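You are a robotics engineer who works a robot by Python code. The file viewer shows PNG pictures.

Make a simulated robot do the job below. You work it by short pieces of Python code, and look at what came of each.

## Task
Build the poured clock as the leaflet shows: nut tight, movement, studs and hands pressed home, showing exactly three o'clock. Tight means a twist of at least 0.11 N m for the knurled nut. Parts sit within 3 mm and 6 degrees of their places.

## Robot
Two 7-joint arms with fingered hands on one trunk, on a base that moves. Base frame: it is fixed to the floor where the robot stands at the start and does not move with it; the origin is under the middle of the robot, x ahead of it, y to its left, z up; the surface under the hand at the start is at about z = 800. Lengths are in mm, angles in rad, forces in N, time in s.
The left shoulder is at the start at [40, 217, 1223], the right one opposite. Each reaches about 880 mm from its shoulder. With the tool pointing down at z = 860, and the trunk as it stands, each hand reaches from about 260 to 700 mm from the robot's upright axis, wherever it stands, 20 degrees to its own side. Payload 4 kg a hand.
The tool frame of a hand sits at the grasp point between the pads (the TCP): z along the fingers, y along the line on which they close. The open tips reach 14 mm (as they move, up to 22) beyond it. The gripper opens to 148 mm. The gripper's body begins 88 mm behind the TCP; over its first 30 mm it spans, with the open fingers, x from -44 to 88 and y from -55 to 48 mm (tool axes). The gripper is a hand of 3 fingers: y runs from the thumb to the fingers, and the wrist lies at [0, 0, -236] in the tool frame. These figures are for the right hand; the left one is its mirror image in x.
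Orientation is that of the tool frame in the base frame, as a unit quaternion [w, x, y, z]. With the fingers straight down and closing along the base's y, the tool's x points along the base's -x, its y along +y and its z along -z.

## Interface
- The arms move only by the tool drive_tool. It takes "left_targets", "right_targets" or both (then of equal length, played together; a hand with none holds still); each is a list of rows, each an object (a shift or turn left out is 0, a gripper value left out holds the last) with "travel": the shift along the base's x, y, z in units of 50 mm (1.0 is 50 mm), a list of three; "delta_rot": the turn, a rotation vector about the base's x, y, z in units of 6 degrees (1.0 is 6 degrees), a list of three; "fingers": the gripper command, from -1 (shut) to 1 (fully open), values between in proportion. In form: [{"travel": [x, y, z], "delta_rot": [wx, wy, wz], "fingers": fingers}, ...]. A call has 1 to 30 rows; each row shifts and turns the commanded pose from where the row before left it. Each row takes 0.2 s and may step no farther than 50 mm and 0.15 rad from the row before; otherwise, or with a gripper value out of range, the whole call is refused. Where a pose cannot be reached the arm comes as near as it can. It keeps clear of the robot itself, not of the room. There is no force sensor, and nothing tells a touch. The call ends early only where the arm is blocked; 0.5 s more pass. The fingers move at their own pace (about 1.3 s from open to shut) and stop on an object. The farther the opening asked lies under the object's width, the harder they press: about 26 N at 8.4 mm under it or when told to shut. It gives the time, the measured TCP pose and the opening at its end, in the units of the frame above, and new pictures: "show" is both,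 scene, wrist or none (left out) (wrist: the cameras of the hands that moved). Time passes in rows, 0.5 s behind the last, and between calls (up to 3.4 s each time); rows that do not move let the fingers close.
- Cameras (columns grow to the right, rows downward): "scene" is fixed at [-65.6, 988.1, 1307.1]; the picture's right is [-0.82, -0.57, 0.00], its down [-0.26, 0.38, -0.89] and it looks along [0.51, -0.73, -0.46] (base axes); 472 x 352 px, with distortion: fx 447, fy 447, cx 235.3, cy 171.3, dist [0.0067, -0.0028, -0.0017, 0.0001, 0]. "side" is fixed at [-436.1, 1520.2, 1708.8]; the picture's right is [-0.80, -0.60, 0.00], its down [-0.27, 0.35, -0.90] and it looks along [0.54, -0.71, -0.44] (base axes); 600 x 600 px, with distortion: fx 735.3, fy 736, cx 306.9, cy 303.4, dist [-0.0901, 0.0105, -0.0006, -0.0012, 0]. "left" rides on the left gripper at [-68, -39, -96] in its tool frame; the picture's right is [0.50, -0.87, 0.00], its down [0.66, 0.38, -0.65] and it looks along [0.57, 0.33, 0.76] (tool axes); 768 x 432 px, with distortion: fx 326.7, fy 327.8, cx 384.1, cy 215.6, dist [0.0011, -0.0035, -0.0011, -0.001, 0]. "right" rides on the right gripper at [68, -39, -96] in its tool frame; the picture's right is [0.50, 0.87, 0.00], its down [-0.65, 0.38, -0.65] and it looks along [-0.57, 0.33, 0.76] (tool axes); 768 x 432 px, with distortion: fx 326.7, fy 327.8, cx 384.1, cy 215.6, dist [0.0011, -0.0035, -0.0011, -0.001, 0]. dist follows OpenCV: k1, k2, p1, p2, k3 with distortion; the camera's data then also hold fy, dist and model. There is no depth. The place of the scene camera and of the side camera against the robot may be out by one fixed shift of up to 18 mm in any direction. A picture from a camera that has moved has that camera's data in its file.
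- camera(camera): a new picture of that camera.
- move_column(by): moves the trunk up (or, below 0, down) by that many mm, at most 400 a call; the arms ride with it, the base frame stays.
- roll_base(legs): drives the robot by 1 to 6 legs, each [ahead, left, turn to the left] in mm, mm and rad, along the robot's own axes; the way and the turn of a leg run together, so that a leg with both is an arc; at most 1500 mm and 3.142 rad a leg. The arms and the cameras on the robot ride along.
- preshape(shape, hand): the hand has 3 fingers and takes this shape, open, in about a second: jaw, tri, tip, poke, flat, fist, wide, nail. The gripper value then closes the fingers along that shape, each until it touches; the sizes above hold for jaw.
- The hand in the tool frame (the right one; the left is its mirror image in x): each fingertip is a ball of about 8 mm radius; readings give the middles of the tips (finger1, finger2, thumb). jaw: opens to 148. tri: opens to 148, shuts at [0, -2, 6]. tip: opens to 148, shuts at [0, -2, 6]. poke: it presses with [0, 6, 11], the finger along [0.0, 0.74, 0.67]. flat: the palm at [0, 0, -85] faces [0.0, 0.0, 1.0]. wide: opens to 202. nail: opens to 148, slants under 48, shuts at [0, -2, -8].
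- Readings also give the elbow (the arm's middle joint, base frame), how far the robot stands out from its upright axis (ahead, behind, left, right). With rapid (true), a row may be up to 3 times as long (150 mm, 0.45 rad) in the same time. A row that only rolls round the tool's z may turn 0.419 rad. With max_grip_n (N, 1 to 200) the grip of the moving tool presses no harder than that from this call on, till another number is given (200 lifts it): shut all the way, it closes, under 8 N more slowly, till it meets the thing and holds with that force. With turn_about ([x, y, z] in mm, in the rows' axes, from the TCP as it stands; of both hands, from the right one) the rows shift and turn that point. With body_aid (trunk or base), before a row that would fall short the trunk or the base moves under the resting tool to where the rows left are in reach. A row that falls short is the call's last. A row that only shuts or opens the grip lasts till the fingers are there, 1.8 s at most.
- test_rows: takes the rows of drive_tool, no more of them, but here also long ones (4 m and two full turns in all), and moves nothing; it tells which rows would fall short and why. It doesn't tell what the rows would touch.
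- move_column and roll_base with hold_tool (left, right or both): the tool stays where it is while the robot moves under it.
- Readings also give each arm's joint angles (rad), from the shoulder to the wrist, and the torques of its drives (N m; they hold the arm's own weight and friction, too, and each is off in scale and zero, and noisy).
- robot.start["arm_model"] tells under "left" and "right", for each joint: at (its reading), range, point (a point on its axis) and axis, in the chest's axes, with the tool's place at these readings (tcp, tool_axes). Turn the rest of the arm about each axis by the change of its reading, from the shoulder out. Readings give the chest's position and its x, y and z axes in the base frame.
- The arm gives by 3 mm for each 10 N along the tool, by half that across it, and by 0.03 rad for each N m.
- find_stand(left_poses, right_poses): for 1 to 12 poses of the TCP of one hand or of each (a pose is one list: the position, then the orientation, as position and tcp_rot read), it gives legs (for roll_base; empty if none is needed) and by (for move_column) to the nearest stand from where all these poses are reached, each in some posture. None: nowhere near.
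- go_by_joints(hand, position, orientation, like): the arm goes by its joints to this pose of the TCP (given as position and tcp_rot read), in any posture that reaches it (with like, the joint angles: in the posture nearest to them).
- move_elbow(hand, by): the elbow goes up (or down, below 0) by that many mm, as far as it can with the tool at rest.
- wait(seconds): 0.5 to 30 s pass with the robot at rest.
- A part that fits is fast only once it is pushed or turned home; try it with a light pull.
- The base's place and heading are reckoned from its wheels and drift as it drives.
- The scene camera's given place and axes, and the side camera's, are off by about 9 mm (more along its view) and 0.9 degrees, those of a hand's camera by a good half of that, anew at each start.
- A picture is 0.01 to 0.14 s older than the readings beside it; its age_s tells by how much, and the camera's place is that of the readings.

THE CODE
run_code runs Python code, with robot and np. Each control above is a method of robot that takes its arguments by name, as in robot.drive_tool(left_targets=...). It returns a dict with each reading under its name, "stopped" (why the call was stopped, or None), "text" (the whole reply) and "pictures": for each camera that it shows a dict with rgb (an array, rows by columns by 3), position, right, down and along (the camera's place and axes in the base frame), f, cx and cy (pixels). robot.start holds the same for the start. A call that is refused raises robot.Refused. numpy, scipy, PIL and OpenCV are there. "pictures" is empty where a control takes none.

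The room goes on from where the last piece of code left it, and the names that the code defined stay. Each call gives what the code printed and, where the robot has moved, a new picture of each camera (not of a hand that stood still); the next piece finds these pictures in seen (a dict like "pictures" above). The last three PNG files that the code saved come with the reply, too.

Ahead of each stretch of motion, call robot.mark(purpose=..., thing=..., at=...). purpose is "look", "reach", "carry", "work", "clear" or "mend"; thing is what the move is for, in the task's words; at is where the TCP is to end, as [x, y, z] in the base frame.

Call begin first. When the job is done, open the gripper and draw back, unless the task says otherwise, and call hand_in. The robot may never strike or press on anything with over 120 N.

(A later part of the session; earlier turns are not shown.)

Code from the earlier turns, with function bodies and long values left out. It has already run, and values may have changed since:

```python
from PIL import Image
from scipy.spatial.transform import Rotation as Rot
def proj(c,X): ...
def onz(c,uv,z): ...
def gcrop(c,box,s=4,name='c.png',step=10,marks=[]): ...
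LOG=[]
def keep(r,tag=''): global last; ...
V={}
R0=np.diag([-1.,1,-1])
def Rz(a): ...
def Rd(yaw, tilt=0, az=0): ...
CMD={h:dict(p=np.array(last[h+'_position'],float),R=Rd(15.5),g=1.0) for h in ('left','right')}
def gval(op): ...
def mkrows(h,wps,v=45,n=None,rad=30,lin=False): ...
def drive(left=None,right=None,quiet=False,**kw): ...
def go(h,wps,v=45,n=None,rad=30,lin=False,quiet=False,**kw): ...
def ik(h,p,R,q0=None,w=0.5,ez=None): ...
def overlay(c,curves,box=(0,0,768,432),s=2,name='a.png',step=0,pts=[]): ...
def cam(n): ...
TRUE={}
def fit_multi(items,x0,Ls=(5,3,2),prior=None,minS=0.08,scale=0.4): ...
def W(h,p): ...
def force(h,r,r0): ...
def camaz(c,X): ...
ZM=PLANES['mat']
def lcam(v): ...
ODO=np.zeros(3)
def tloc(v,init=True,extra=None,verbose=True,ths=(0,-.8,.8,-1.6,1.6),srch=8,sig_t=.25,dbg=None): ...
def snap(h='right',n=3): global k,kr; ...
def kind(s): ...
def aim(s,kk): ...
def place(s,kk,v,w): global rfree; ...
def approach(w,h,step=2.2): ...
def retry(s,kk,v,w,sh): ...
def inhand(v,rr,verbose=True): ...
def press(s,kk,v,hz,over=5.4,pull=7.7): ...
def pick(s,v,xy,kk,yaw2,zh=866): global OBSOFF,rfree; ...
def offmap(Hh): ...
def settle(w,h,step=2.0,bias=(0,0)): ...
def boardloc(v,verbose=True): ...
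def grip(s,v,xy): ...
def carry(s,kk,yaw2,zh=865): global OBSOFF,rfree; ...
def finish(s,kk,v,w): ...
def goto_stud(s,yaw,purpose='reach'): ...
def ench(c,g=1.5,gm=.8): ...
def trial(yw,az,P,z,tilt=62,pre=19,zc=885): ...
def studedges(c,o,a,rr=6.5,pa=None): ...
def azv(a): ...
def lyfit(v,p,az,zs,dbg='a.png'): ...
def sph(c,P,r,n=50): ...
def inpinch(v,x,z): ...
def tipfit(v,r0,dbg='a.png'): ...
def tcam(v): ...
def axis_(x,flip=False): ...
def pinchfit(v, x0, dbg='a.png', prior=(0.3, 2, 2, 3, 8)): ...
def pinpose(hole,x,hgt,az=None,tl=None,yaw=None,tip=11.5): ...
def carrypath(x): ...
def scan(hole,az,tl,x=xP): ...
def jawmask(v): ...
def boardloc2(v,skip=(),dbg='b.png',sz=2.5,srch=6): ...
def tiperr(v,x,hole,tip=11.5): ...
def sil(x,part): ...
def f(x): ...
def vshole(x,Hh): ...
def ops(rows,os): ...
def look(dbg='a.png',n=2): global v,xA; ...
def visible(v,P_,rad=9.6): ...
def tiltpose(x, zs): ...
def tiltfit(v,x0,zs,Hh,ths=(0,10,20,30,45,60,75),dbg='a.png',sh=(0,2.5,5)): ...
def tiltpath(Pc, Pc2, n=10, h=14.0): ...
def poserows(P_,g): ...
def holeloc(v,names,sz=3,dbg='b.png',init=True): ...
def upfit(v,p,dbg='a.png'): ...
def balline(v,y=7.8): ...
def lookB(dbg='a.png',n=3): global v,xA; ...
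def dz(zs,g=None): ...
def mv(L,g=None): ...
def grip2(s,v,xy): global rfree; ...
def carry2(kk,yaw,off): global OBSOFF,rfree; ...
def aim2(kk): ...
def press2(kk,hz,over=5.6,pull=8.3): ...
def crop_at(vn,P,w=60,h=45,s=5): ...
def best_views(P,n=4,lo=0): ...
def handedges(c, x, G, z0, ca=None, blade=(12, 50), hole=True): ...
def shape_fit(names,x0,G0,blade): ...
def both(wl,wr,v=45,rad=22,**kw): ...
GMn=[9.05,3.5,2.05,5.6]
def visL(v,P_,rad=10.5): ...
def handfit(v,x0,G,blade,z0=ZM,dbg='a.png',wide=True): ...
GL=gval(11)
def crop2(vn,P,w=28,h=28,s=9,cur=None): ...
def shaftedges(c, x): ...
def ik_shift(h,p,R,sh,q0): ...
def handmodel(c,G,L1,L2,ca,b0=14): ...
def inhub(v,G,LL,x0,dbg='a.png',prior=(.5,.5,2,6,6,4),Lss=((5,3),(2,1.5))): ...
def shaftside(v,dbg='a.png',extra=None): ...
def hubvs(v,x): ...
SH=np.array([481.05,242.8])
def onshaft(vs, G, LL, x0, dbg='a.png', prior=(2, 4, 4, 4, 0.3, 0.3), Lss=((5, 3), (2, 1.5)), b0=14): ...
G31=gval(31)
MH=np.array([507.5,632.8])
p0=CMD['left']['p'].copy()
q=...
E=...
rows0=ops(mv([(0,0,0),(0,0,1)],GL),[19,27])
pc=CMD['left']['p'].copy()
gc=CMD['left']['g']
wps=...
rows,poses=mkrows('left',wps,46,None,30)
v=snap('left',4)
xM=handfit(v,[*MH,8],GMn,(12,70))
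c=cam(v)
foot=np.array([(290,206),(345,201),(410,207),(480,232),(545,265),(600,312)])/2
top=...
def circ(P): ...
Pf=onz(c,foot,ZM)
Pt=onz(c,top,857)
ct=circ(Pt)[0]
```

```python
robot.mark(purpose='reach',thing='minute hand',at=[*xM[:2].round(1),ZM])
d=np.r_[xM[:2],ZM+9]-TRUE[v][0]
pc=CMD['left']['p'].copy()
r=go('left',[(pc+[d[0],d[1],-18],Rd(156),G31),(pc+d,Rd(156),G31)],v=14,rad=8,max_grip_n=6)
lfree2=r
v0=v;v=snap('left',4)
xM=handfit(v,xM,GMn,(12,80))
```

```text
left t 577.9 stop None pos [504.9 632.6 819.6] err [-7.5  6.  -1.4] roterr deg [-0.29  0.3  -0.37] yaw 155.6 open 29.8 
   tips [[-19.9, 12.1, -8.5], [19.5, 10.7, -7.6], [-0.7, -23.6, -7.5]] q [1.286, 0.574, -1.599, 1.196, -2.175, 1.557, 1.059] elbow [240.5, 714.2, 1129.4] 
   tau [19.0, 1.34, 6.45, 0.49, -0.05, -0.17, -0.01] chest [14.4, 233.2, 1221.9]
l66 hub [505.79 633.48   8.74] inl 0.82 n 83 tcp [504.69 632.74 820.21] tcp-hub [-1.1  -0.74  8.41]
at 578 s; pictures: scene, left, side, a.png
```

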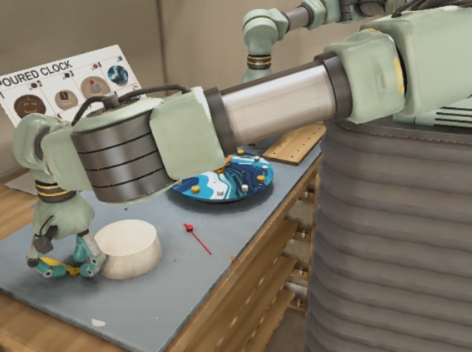

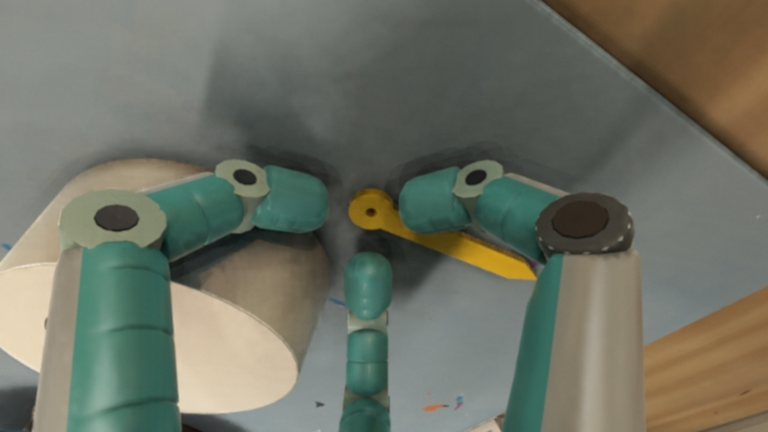

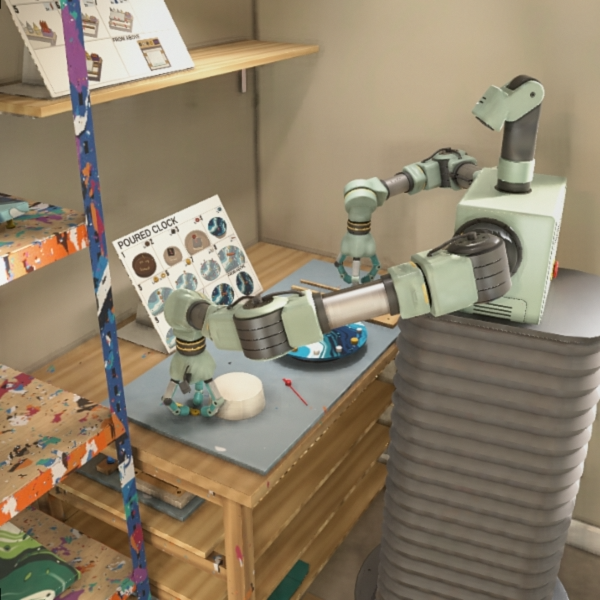

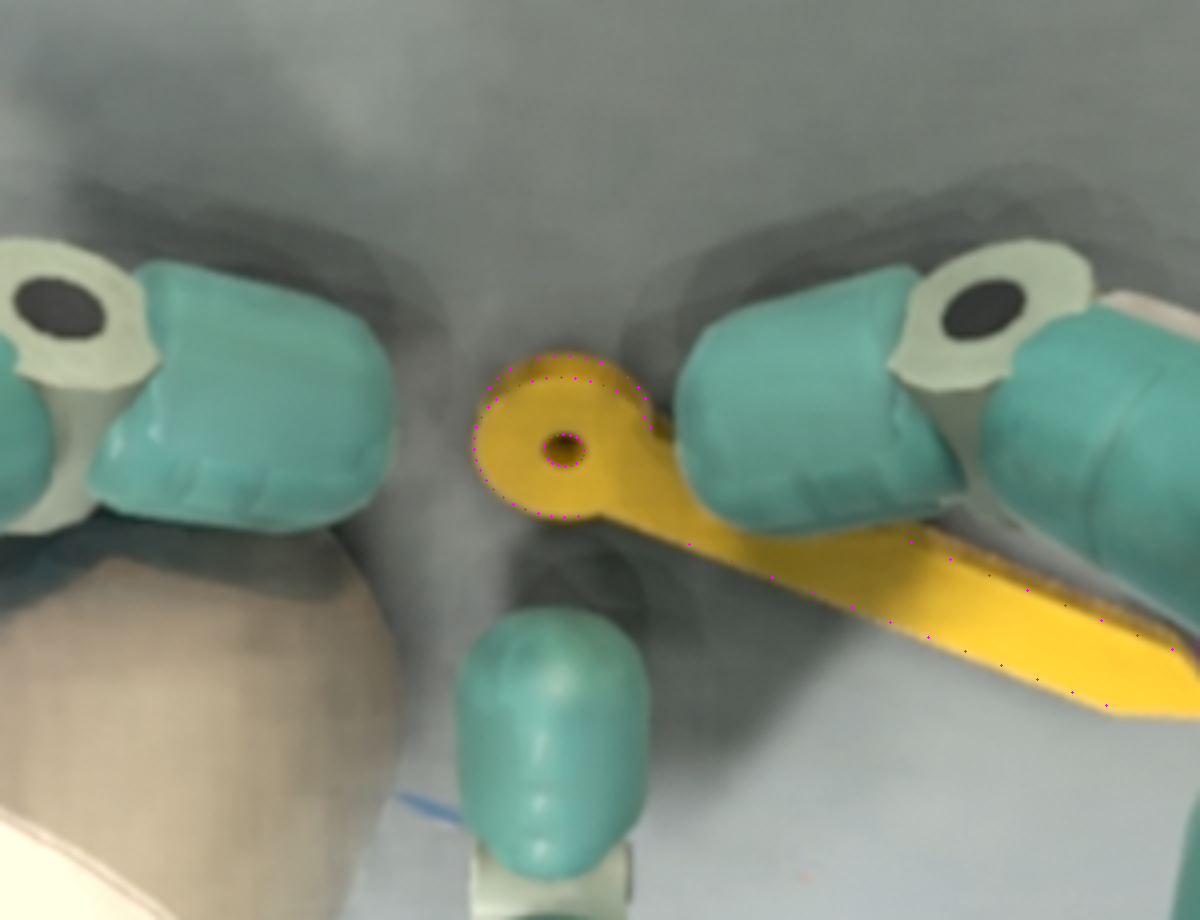

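```python
r=drive(left=mv([(.8,.5,-3),(.3,.2,-3),(0,0,-2),(0,0,-1)],G31),max_grip_n=6)
print(force('left',r,lfree2))
v=snap('left',3)
xM=handfit(v,xM,GMn,(12,80))
xI=inhub(v,GMn,(80,91),[0,0,0,xM[2]-156,0,0],dbg='b.png',prior=(2,2,2,3,.3,.3))
```

```text
left t 579.0 stop None pos [507.5 631.8 812.2] err [-6.   4.5  0.2] roterr deg [-0.29  0.3  -0.37] yaw 155.6 open 29.9 
   tips [[-19.9, 12.1, -8.5], [19.5, 10.7, -7.6], [-0.7, -23.6, -7.5]] q [1.271, 0.564, -1.597, 1.173, -2.173, 1.539, 1.056] elbow [239.6, 710.9, 1127.7] 
   tau [18.65, 1.34, 6.32, 0.36, -0.03, -0.15, -0.03] chest [14.5, 233.2, 1221.9]
[-0.1  0.  -0.5]
l67 hub [506.85 631.93   8.95] inl 0.82 n 87 tcp [506.64 631.99 812.29] tcp-hub [-0.21  0.06  0.49]
l67 in hand [-0.14, 0.02, -0.33, -147.45, 0.71, -1.58] sd [0.29 0.21 0.39 0.19 0.21 0.27] inl 0.80 n 101 tips z [-8.5 -7.6 -7.5]
at 579 s; pictures: scene, left, side, a.png, b.png
```

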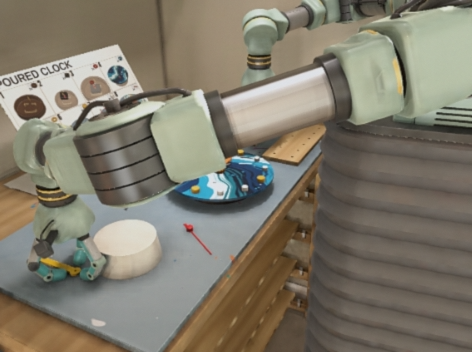

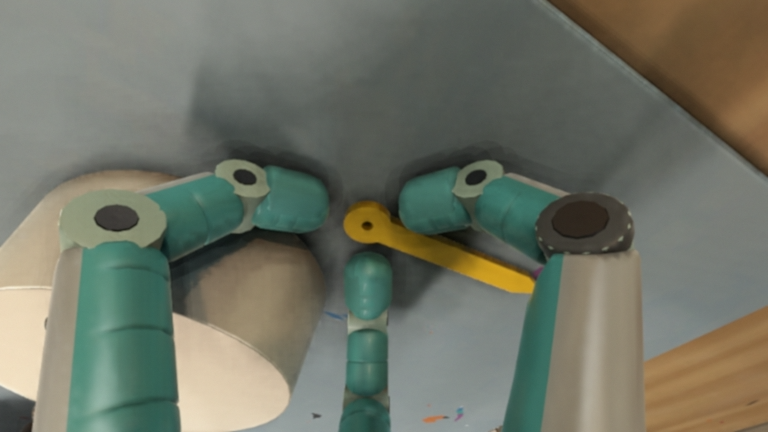

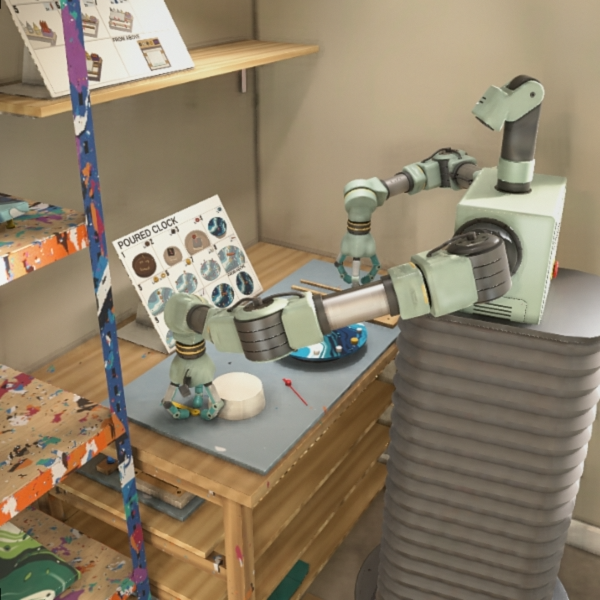

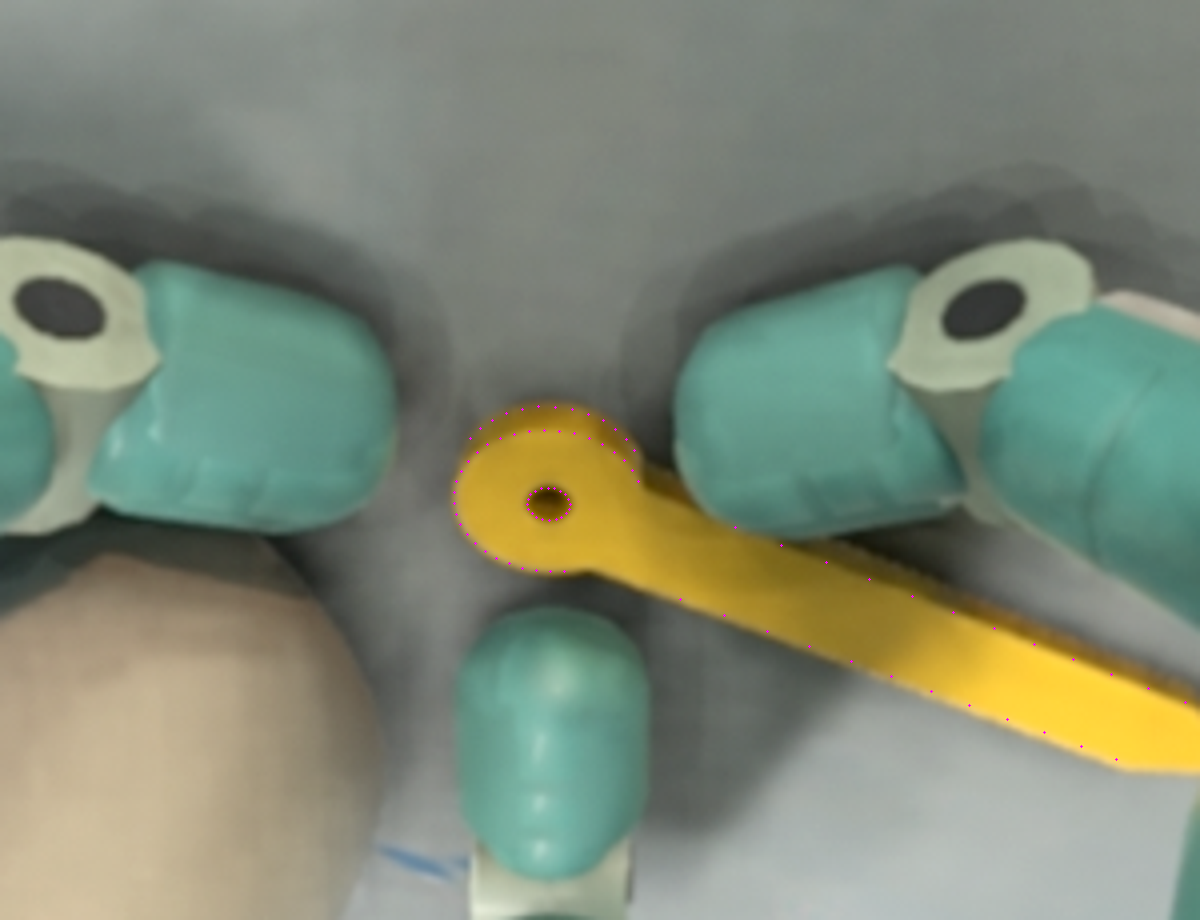

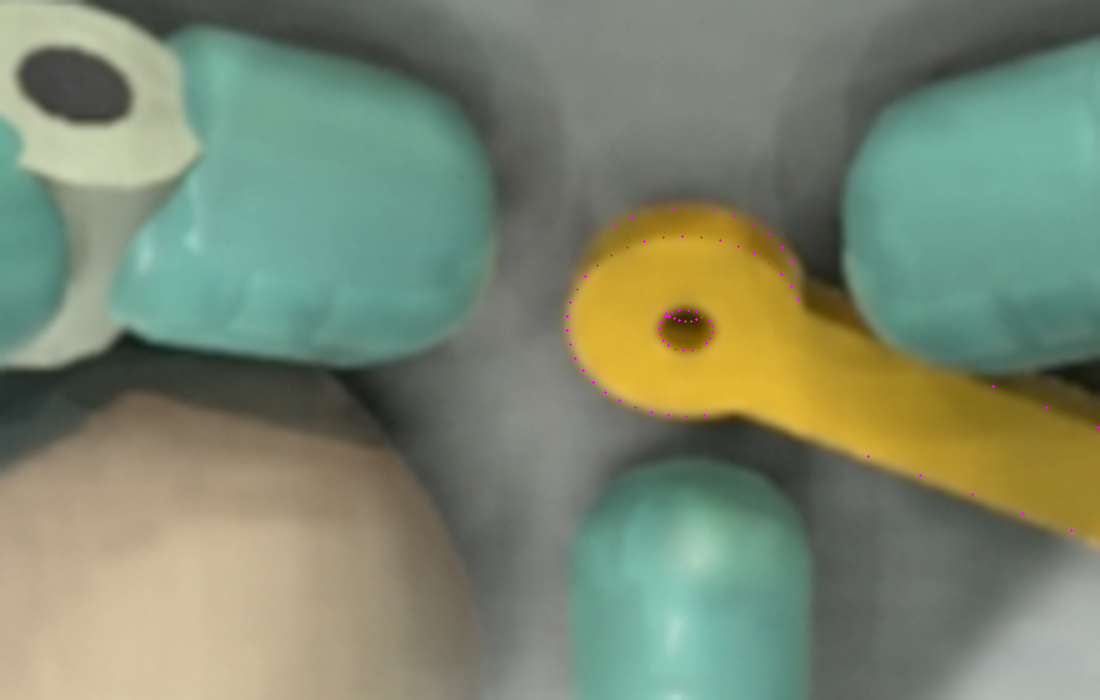

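```python
rows=ops(mv([(0,0,-1),(0,0,0),(0,0,0),(0,0,0),(0,0,0),(0,0,0)],G31),[31,26,21,11,11,11])
r=drive(left=rows,max_grip_n=6);print(force('left',r,lfree2))
robot.mark(purpose='carry',thing='minute hand',at=[481.0,242.8,866.0])
r=drive(left=dz([3,6,8],GL),max_grip_n=6)
v=snap('left',2)
xI=inhub(v,GMn,(80,91),[0,0,-.3,xI[3],0,0],dbg='b.png')
```

```text
left t 581.2 stop None pos [507.5 632.1 812. ] err [-6.   4.8  1. ] roterr deg [-0.29  0.3  -0.37] yaw 155.6 open 15.6 
   tips [[-14.1, 7.3, -8.1], [11.6, 7.6, -9.4], [0.2, -14.8, -9.6]] q [1.271, 0.564, -1.597, 1.169, -2.173, 1.538, 1.054] elbow [239.6, 710.9, 1127.7] 
   tau [17.77, 1.74, 5.38, 0.4, 0.12, -0.05, -0.09] chest [14.0, 233.0, 1221.9]
[-0.8 -0.2 -2.5]
left t 582.4 stop None pos [506.7 632.5 827.8] err [-6.8  5.2 -0.2] roterr deg [-0.29  0.3  -0.37] yaw 155.6 open 15.2 
   tips [[-12.7, 7.2, -9.2], [11.6, 7.6, -9.4], [0.2, -14.8, -9.6]] q [1.3, 0.579, -1.6, 1.206, -2.171, 1.569, 1.058] elbow [237.1, 716.1, 1135.0] 
   tau [19.76, 2.2, 6.17, 0.91, 0.02, 0.01, -0.01] chest [14.4, 233.2, 1221.9]
l68 in hand [-0.43, -0.89, 0.47, -131.02, -21.96, -2.67] sd [0.69 0.48 0.92 1.49 1.46 0.97] inl 0.61 n 70 tips z [-9.2 -9.4 -9.6]
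at 582 s; pictures: scene, left, side, b.png
```

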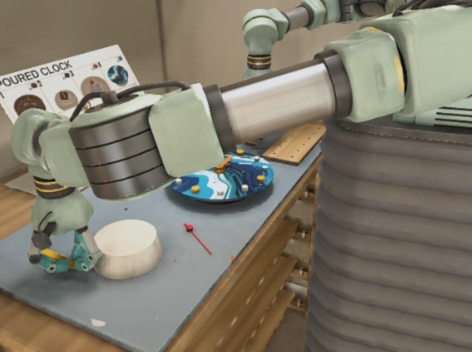

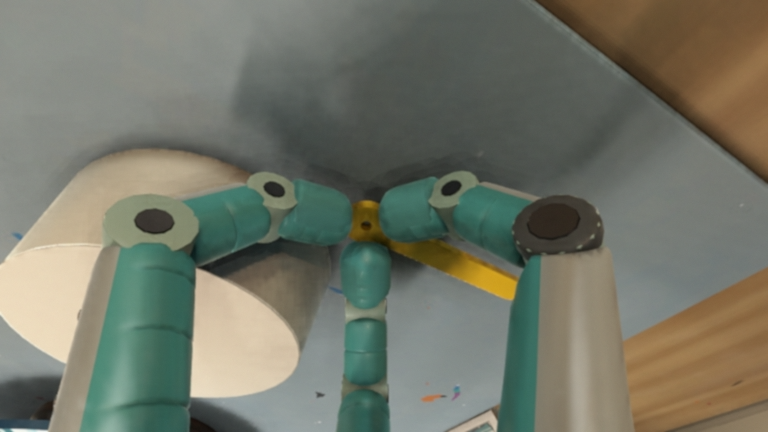

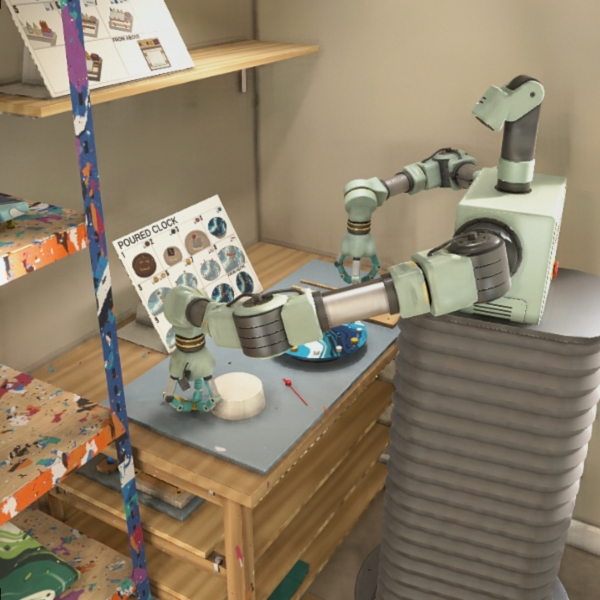

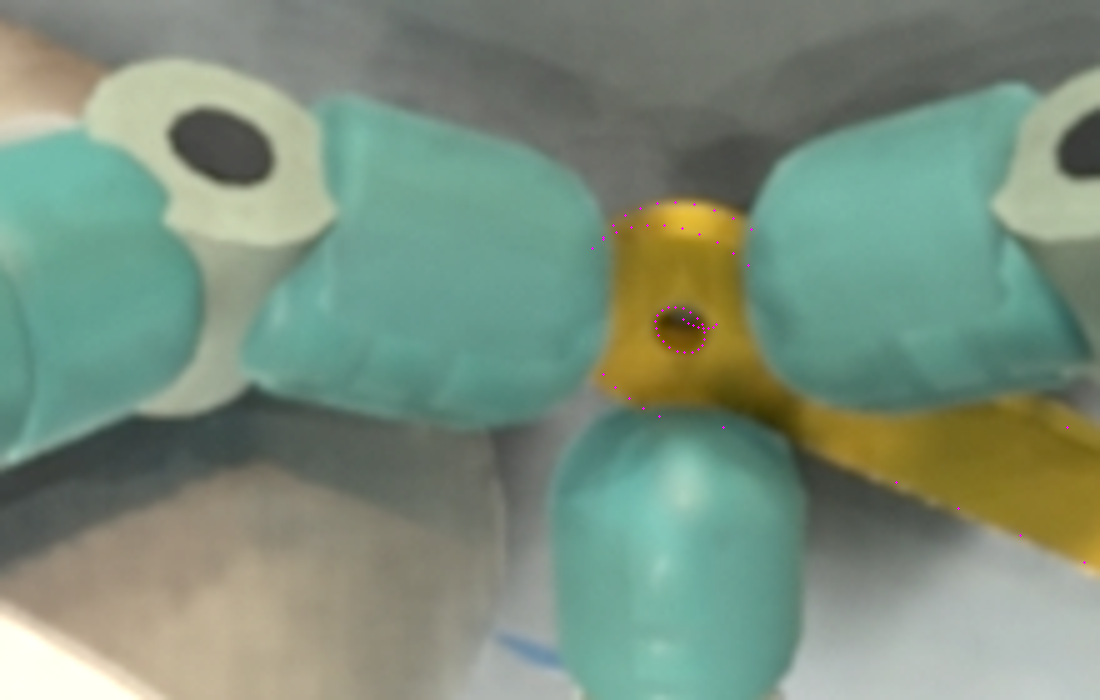

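```python
def inhub2(v,G,LL,x0,prior,dbg='a.png',Lss=((4,2.5),(1.5,1.5)),box=(300,170,540,320),rad=9.3):
    c=lcam(v);x0=np.array(x0,float);ca=(camaz(c,np.zeros(3)),x0[3]);p,R=TRUE[v];Q=R@R0.T;P0,T0=handmodel(c,G,LL[0],LL[1],ca)
    def m0(x):
        M_=Rot.from_rotvec(np.radians(x[4])*azv(x[3]+90)+np.radians(x[5])*azv(x[3])).as_matrix()@Rz(x[3]-x0[3]);return P0@M_.T+x[:3],T0@M_.T
    x=x0.copy()
    for Ls in Lss:
        ok=visL(v,m0(x)[0]@Q.T+p,rad);uv=proj(c,m0(x)[0]);ok&=(uv[:,0]<508)|(uv[:,1]<215)
        x,i=fit_multi([(c,lambda x:tuple(q[ok] for q in m0(x)))],x,Ls=Ls,prior=list(prior),minS=.04)
    print(v,'in hand',x.round(2).tolist(),'sd',i['sd'].round(2),'inl %.2f n %d'%(i['inl'],i['n']))
    if dbg: overlay(ench(c,1.4),[i['cur'][0][0]],box,5,dbg)
    return x
for a0,p0_ in ((-147.5,-5),(-152,0),(-143,-9)):
    x_=inhub2(v,GMn,(80,91),[0,0,-.3,a0,p0_,0],(.5,.5,1,3,3,2))
xI=inhub2(v,GMn,(80,91),[0,0,-.3,-147.5,-5,0],(.5,.5,1,1,3,2))
s_=robot.camera(camera='scene')['pictures']['scene'];s2=robot.camera(camera='side')['pictures']['side']
Image.fromarray(np.hstack([gcrop(s_,(15,220,115,300),8,None,0),gcrop(s2,(150,370,230,450),8,None,0)])).save('c.png')
```

```text
l68 in hand [-0.3, 0.16, -0.54, -147.24, -4.21, 1.03] sd [0.39 0.28 0.52 1.06 1.26 0.74] inl 0.75 n 71
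l68 in hand [0.15, 0.08, -0.13, -149.22, -1.79, 0.3] sd [0.34 0.25 0.46 1.   1.19 0.72] inl 0.74 n 73
l68 in hand [-0.11, 0.03, -0.31, -147.42, -3.99, 1.09] sd [0.35 0.25 0.47 1.06 1.25 0.68] inl 0.73 n 71
l68 in hand [-0.13, 0.09, -0.37, -147.37, -3.97, 1.05] sd [0.35 0.26 0.48 0.71 0.84 0.63] inl 0.74 n 72
at 582 s; pictures: a.png, c.png
```

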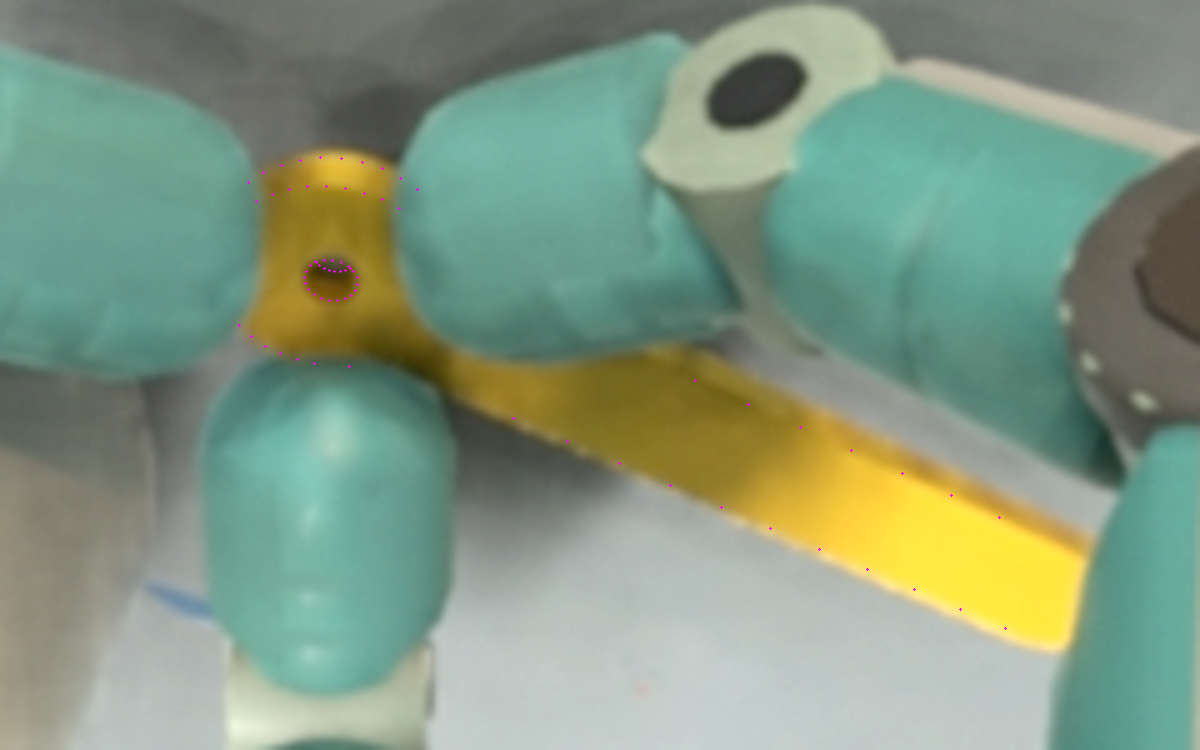

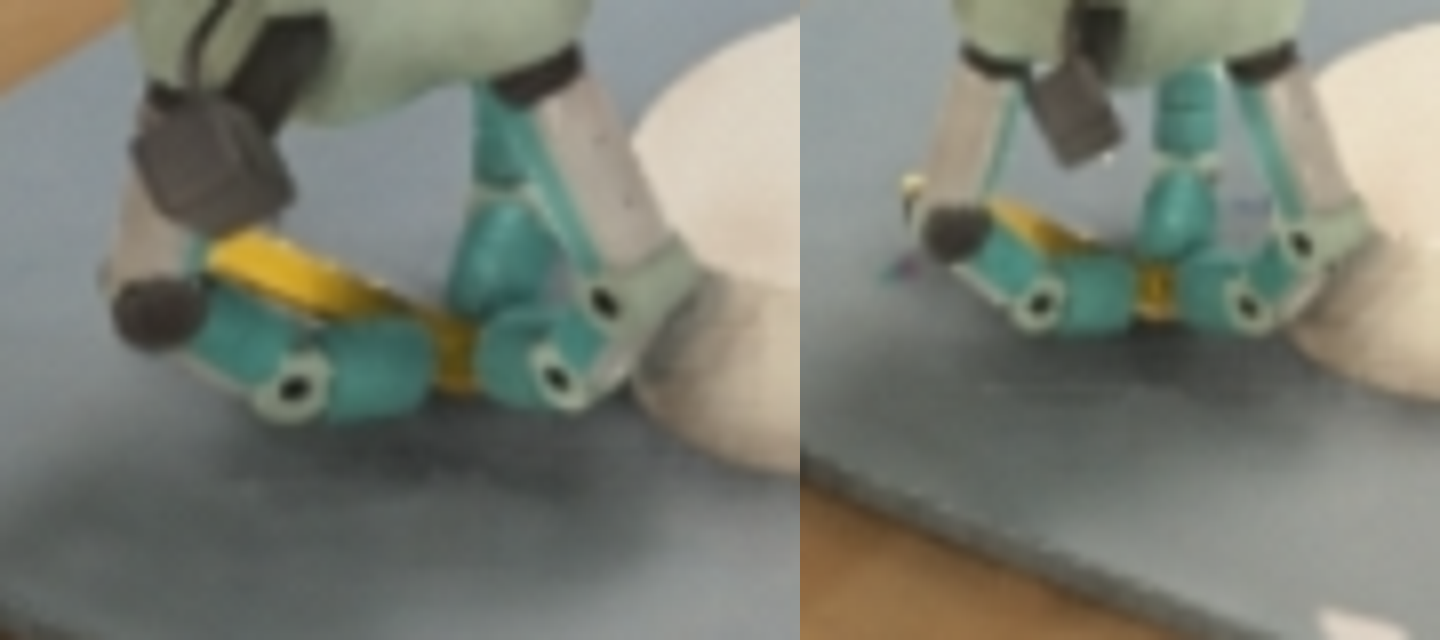

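```python
pc=CMD['left']['p'].copy();YM=154.3
wps=[(np.r_[pc[:2],890],Rd(156),GL),(W('left',[*SH,900]),Rd(YM),GL),(W('left',[*SH,881]),Rd(YM),GL)]
rows,poses=mkrows('left',wps,48,None,28)
print(len(rows),np.array([q[0] for q in poses]).round(0).tolist());t_=robot.test_rows(left_targets=rows)['text'];assert t_.startswith('every'),t_
r=drive(left=rows,max_grip_n=6);lfree=r
v=snap('left',2);tloc(v);vr=snap('right',2);tloc(vr)
xI=inhub2(v,GMn,(80,91),[0,0,-.7,-147.4,-5,0],(.5,.5,1,.7,3,2),dbg='b.png');hubvs(v,xI);shaftside(v)
Image.fromarray(crop_at(vr,np.r_[SH+[20,0],875],90,50,7)).save('c.png')
```

```text
12 [[514.0, 627.0, 846.0], [513.0, 623.0, 879.0], [511.0, 589.0, 891.0], [508.0, 544.0, 892.0], [505.0, 498.0, 893.0], [503.0, 453.0, 895.0], [500.0, 408.0, 896.0], [497.0, 362.0, 897.0], [494.0, 317.0, 898.0], [491.0, 271.0, 899.0], [489.0, 238.0, 897.0], [489.0, 236.0, 881.0]]
left t 586.2 stop None pos [481.2 243.1 881.4] err [-7.9  7.3  0.1] roterr deg [-0.36 -0.04 -0.07] yaw 154.2 open 14.6 
   tips [[-12.7, 7.2, -9.2], [12.2, 7.0, -8.8], [-0.4, -15.0, -8.2]] q [1.349, -0.079, -1.597, 1.372, -2.356, 1.815, 1.74] elbow [342.0, 502.9, 1140.4] 
   tau [18.55, -1.19, 6.72, 1.37, 0.06, -0.02, 0.0] chest [15.4, 231.4, 1221.4]
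l69 blocks 120 ncc 0.99 rms 0.24 tcp [481.11 243.96 881.19] corr [-0.21  1.19 -0.69 -0.01  0.11 -0.46] sd [0.06 0.05 0.09] yaw 153.77 tilt [-0.11 -0.27]
r206 blocks 113 ncc 0.94 rms 0.20 tcp [499.    41.25 898.83] corr [-1.29 -0.76  0.88  0.01  0.   -0.39] sd [0.32 0.7  0.84] yaw 89.38 tilt [-0.1   0.03]
l69 in hand [0.33, -0.69, 0.06, -148.36, -1.89, 2.36] sd [0.41 0.29 0.54 1.32 1.57 0.8 ] inl 0.54 n 74
hub-shaft [8.0000e-02 1.9200e+00 8.8125e+02] (to camera 1.65, side -0.99) blade vs 12: -1.05 tcp [481.11 243.96 881.19] OFF [-7.9  8.2 -0.1]
at 586 s; pictures: scene, left, side, b.png, a.png, c.png
```

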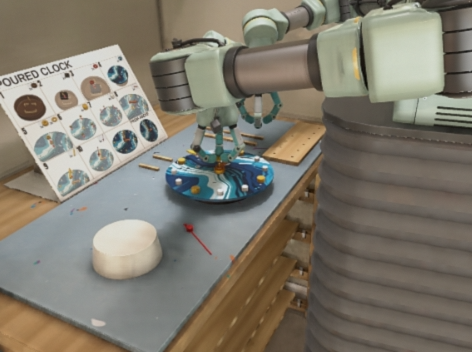

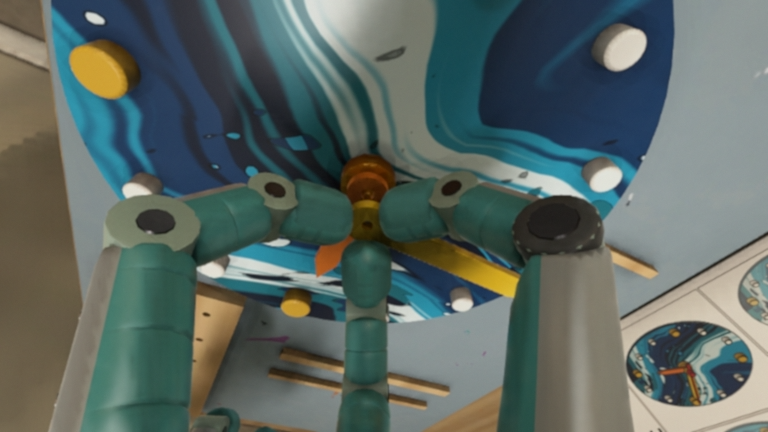

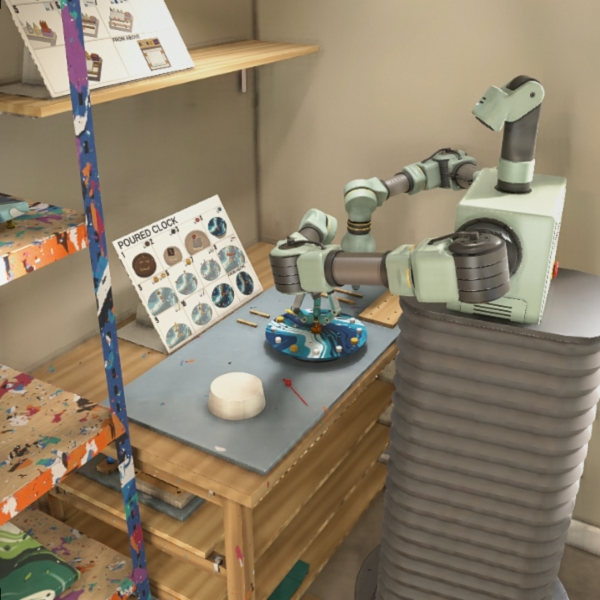

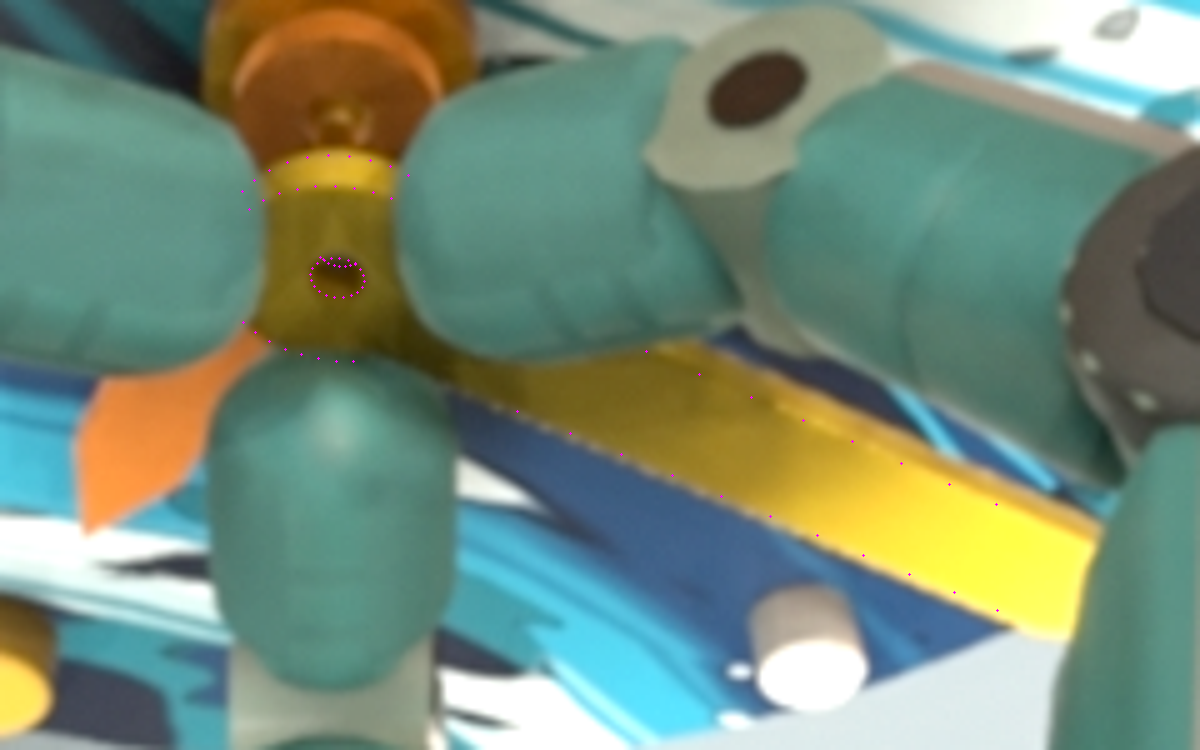

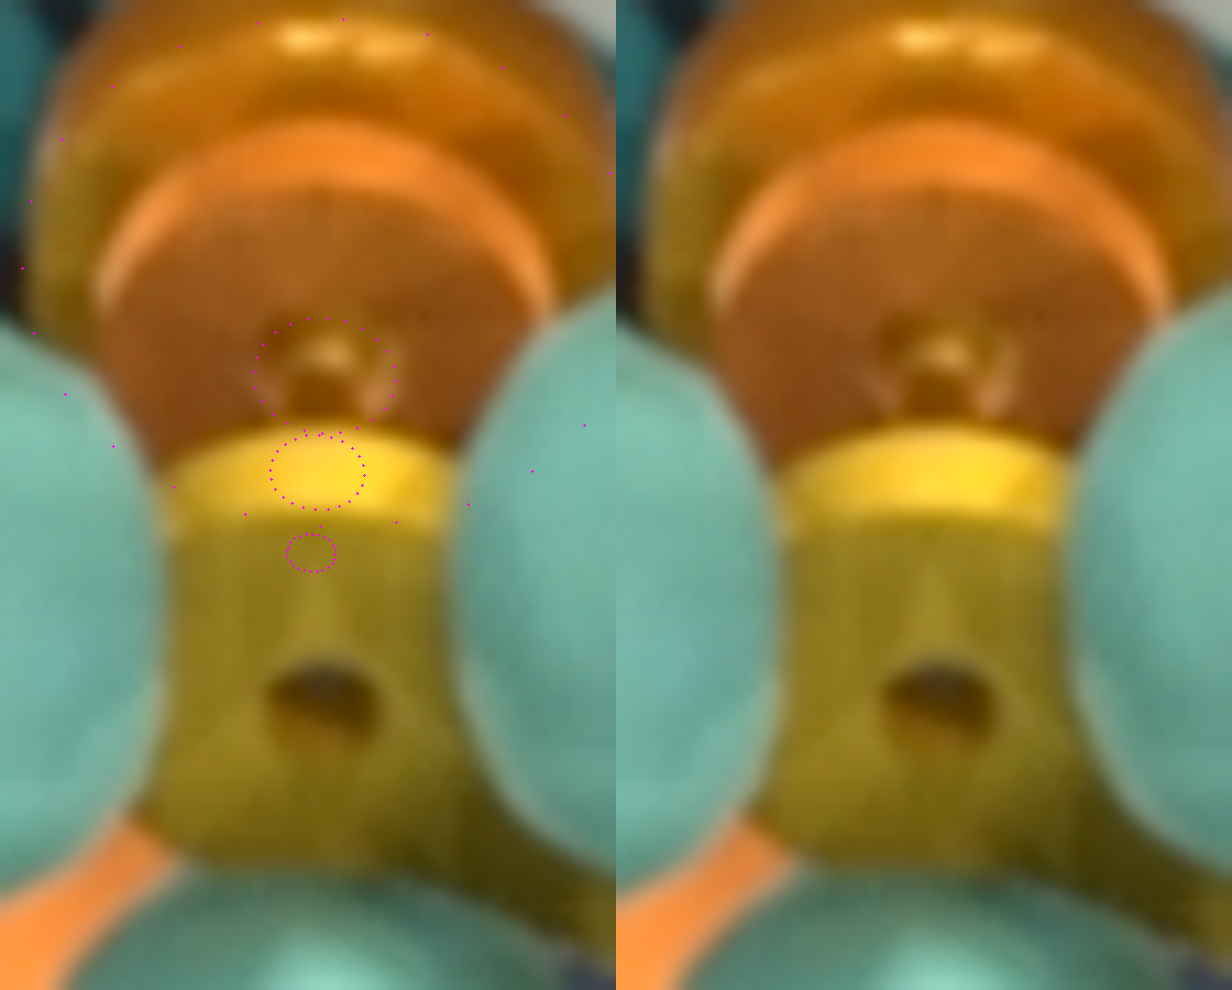

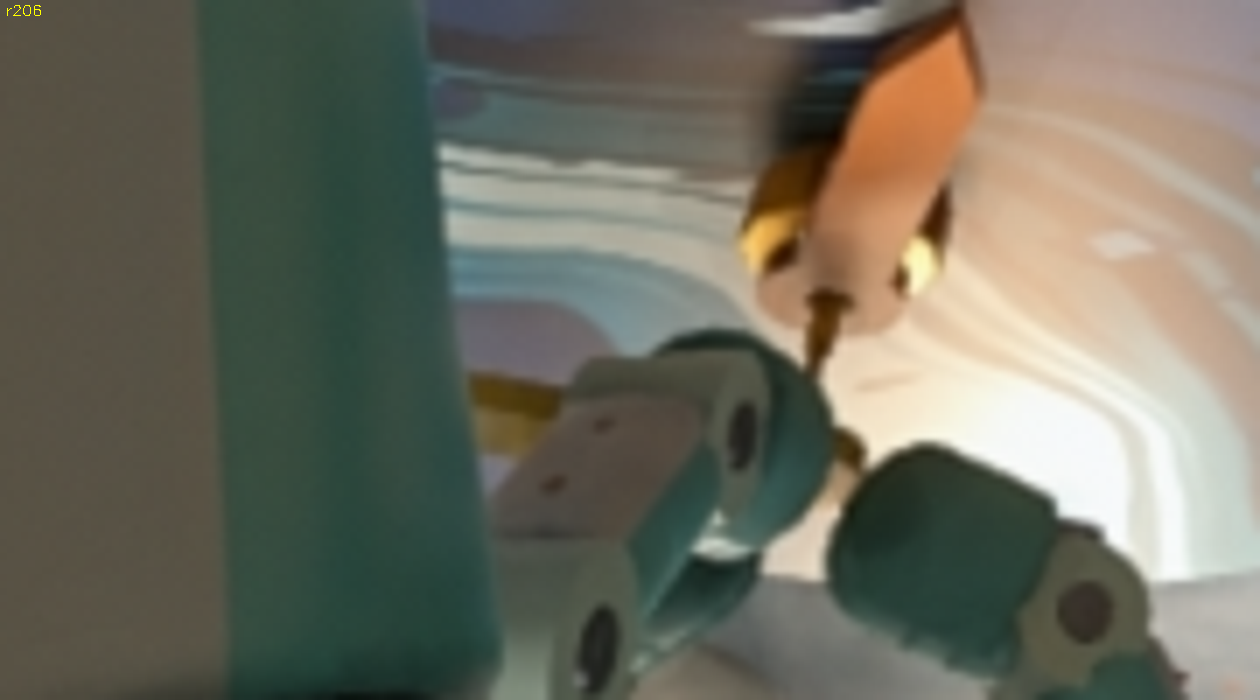

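```python
r=drive(left=mv([(-.3,-1.0,-1.5),(-.05,-.3,-2),(0,0,-1.2)],GL),max_grip_n=6)
print(force('left',r,lfree))
v=snap('left',2);tloc(v)
xI=inhub2(v,GMn,(80,91),[-.1,-.35,-.8,-147.4,-3,1],(.12,.12,1,.7,3,2),dbg='b.png',Lss=((3,1.5),));hubvs(v,xI);shaftside(v)
```

```text
left t 587.2 stop None pos [480.6 241.2 876.9] err [-8.1  6.7  0.3] roterr deg [-0.22  0.05 -0.07] yaw 154.2 open 14.6 
   tips [[-12.7, 7.2, -9.2], [12.2, 7.0, -8.8], [-0.4, -15.0, -8.2]] q [1.342, -0.086, -1.602, 1.361, -2.36, 1.808, 1.742] elbow [341.5, 499.4, 1137.5] 
   tau [17.65, -1.94, 6.57, 0.96, -0.04, -0.15, -0.03] chest [15.4, 231.4, 1221.4]
[ 0.6 -0.7 -1.7]
l70 blocks 121 ncc 0.99 rms 0.26 tcp [481.07 241.81 876.84] corr [ 0.51  1.04  0.55 -0.07  0.07 -0.47] sd [0.06 0.05 0.08] yaw 153.82 tilt [-0.15 -0.25]
l70 in hand [-0.11, -0.78, -0.31, -147.72, -4.65, 0.66] sd [0.12 0.14 0.2  0.76 0.93 0.62] inl 0.66 n 74
hub-shaft [ 4.6000e-01 -3.4000e-01  8.7653e+02] (to camera -0.52, side -0.23) blade vs 12: -0.36 tcp [481.07 241.81 876.84] OFF [-7.6  7.3  0.2]
at 587 s; pictures: scene, left, side, b.png, a.png
```

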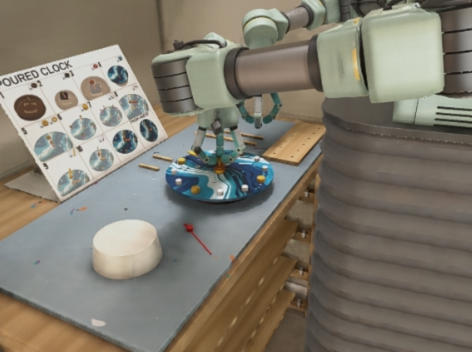

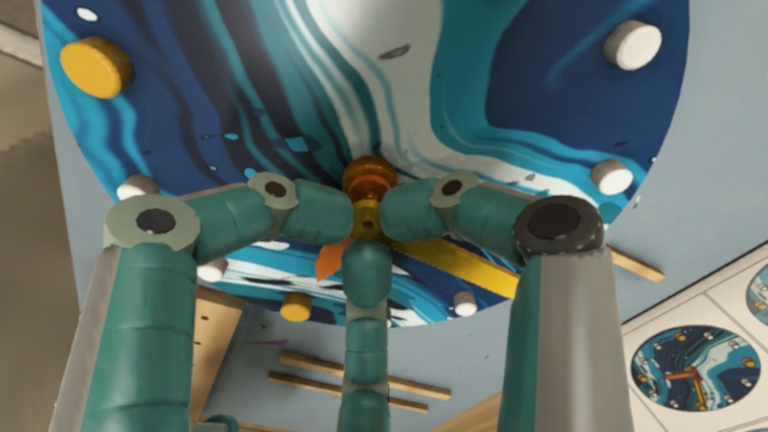

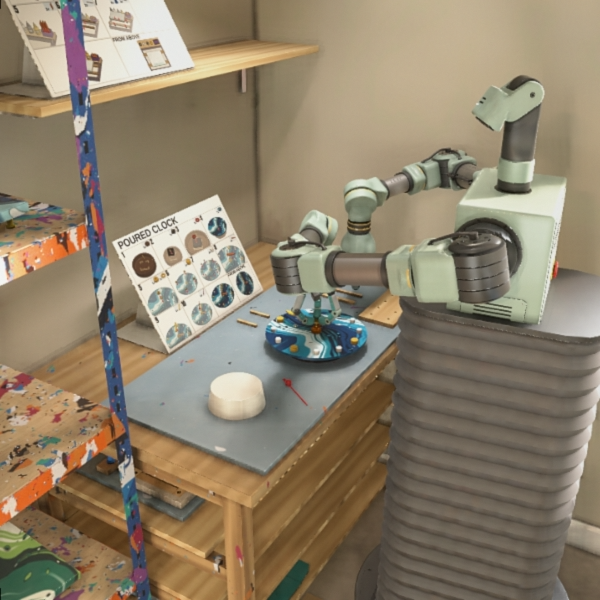

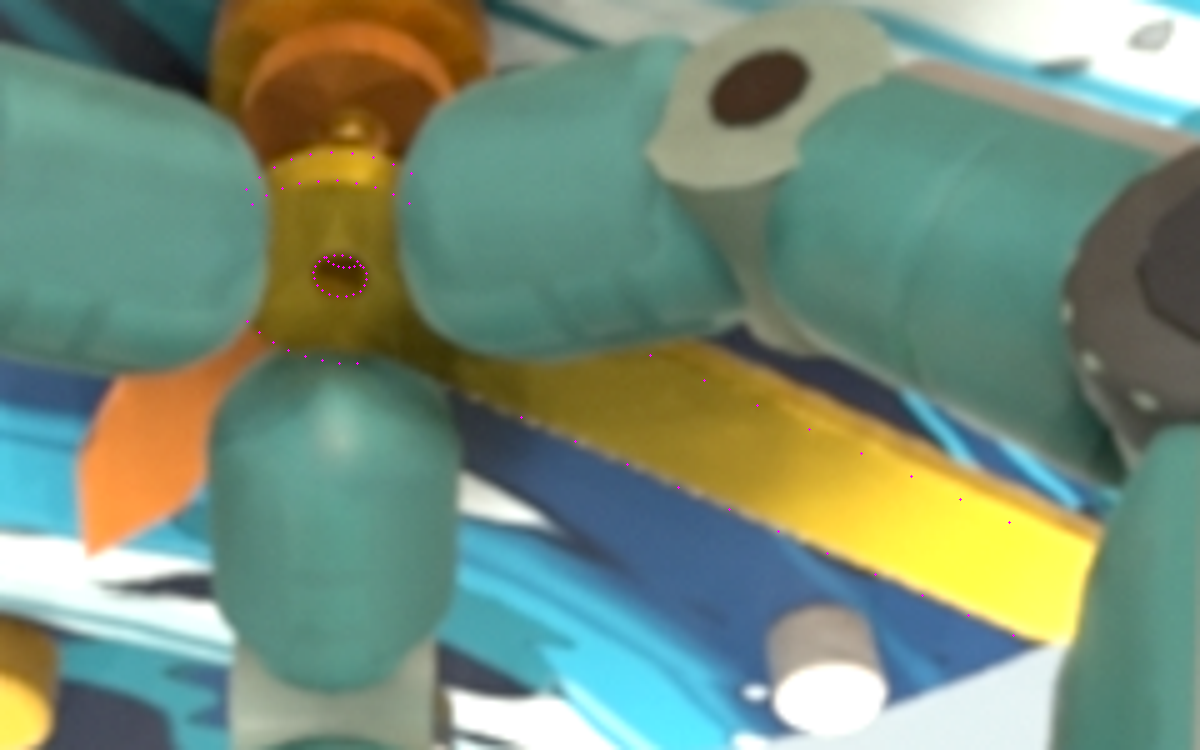

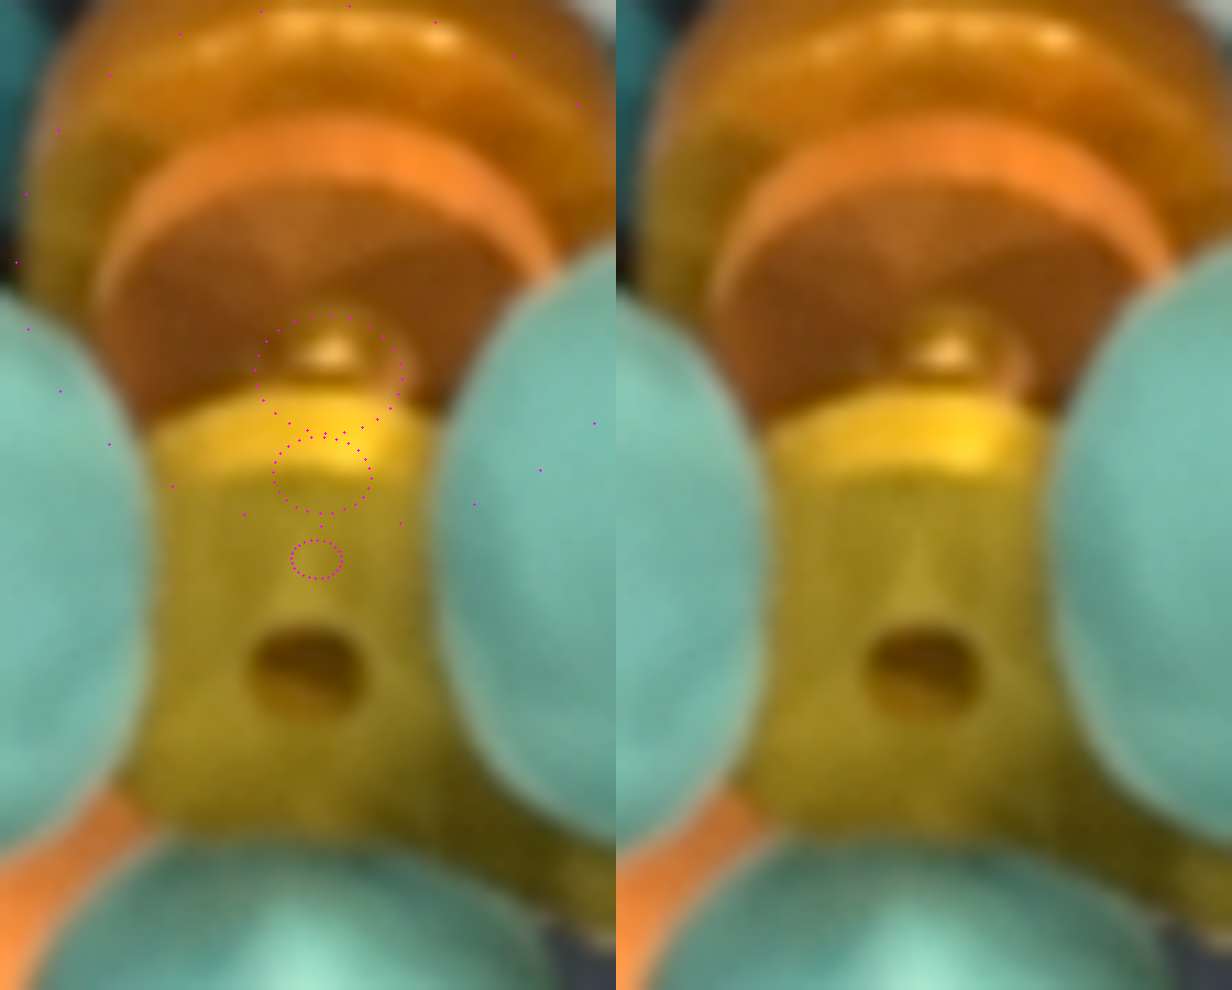

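```python
r=drive(left=mv([(-.25,.45,-.7),(0,0,-1.7),(0,0,-1.8)],GL),max_grip_n=6)
print(force('left',r,lfree))
v=snap('left',2);tloc(v)
xI=inhub2(v,GMn,(80,91),[-.2,-.5,-.8,-147.4,-4,1],(.12,.12,1,.7,3,2),dbg='b.png',Lss=((3,1.5),));hubvs(v,xI);shaftside(v)
```

```text
left t 588.0 stop None pos [480.2 241.1 873.9] err [-8.2  6.2  1.5] roterr deg [-0.25 -0.06 -0.07] yaw 154.2 open 14.5 
   tips [[-12.7, 7.2, -9.2], [12.2, 7.0, -8.8], [-0.4, -15.0, -8.2]] q [1.335, -0.084, -1.604, 1.36, -2.361, 1.803, 1.742] elbow [343.1, 501.4, 1135.3] 
   tau [17.45, -1.3, 6.6, 1.12, -0.02, -0.18, 0.0] chest [15.4, 231.4, 1221.4]
[ 0.6 -0.7 -1.9]
l71 blocks 123 ncc 0.99 rms 0.28 tcp [481.15 242.51 873.33] corr [ 1.02  0.92 -0.26  0.02  0.16 -0.51] sd [0.05 0.05 0.08] yaw 153.79 tilt [-0.12 -0.26]
l71 in hand [-0.21, -0.55, -0.32, -147.67, -3.85, -0.48] sd [0.11 0.11 0.19 0.75 0.85 0.7 ] inl 0.58 n 74
hub-shaft [5.2000e-01 1.1000e-01 8.7301e+02] (to camera -0.16, side -0.51) blade vs 12: -0.34 tcp [481.15 242.51 873.33] OFF [-7.3  7.6  0.9]
at 588 s; pictures: scene, left, side, b.png, a.png
```

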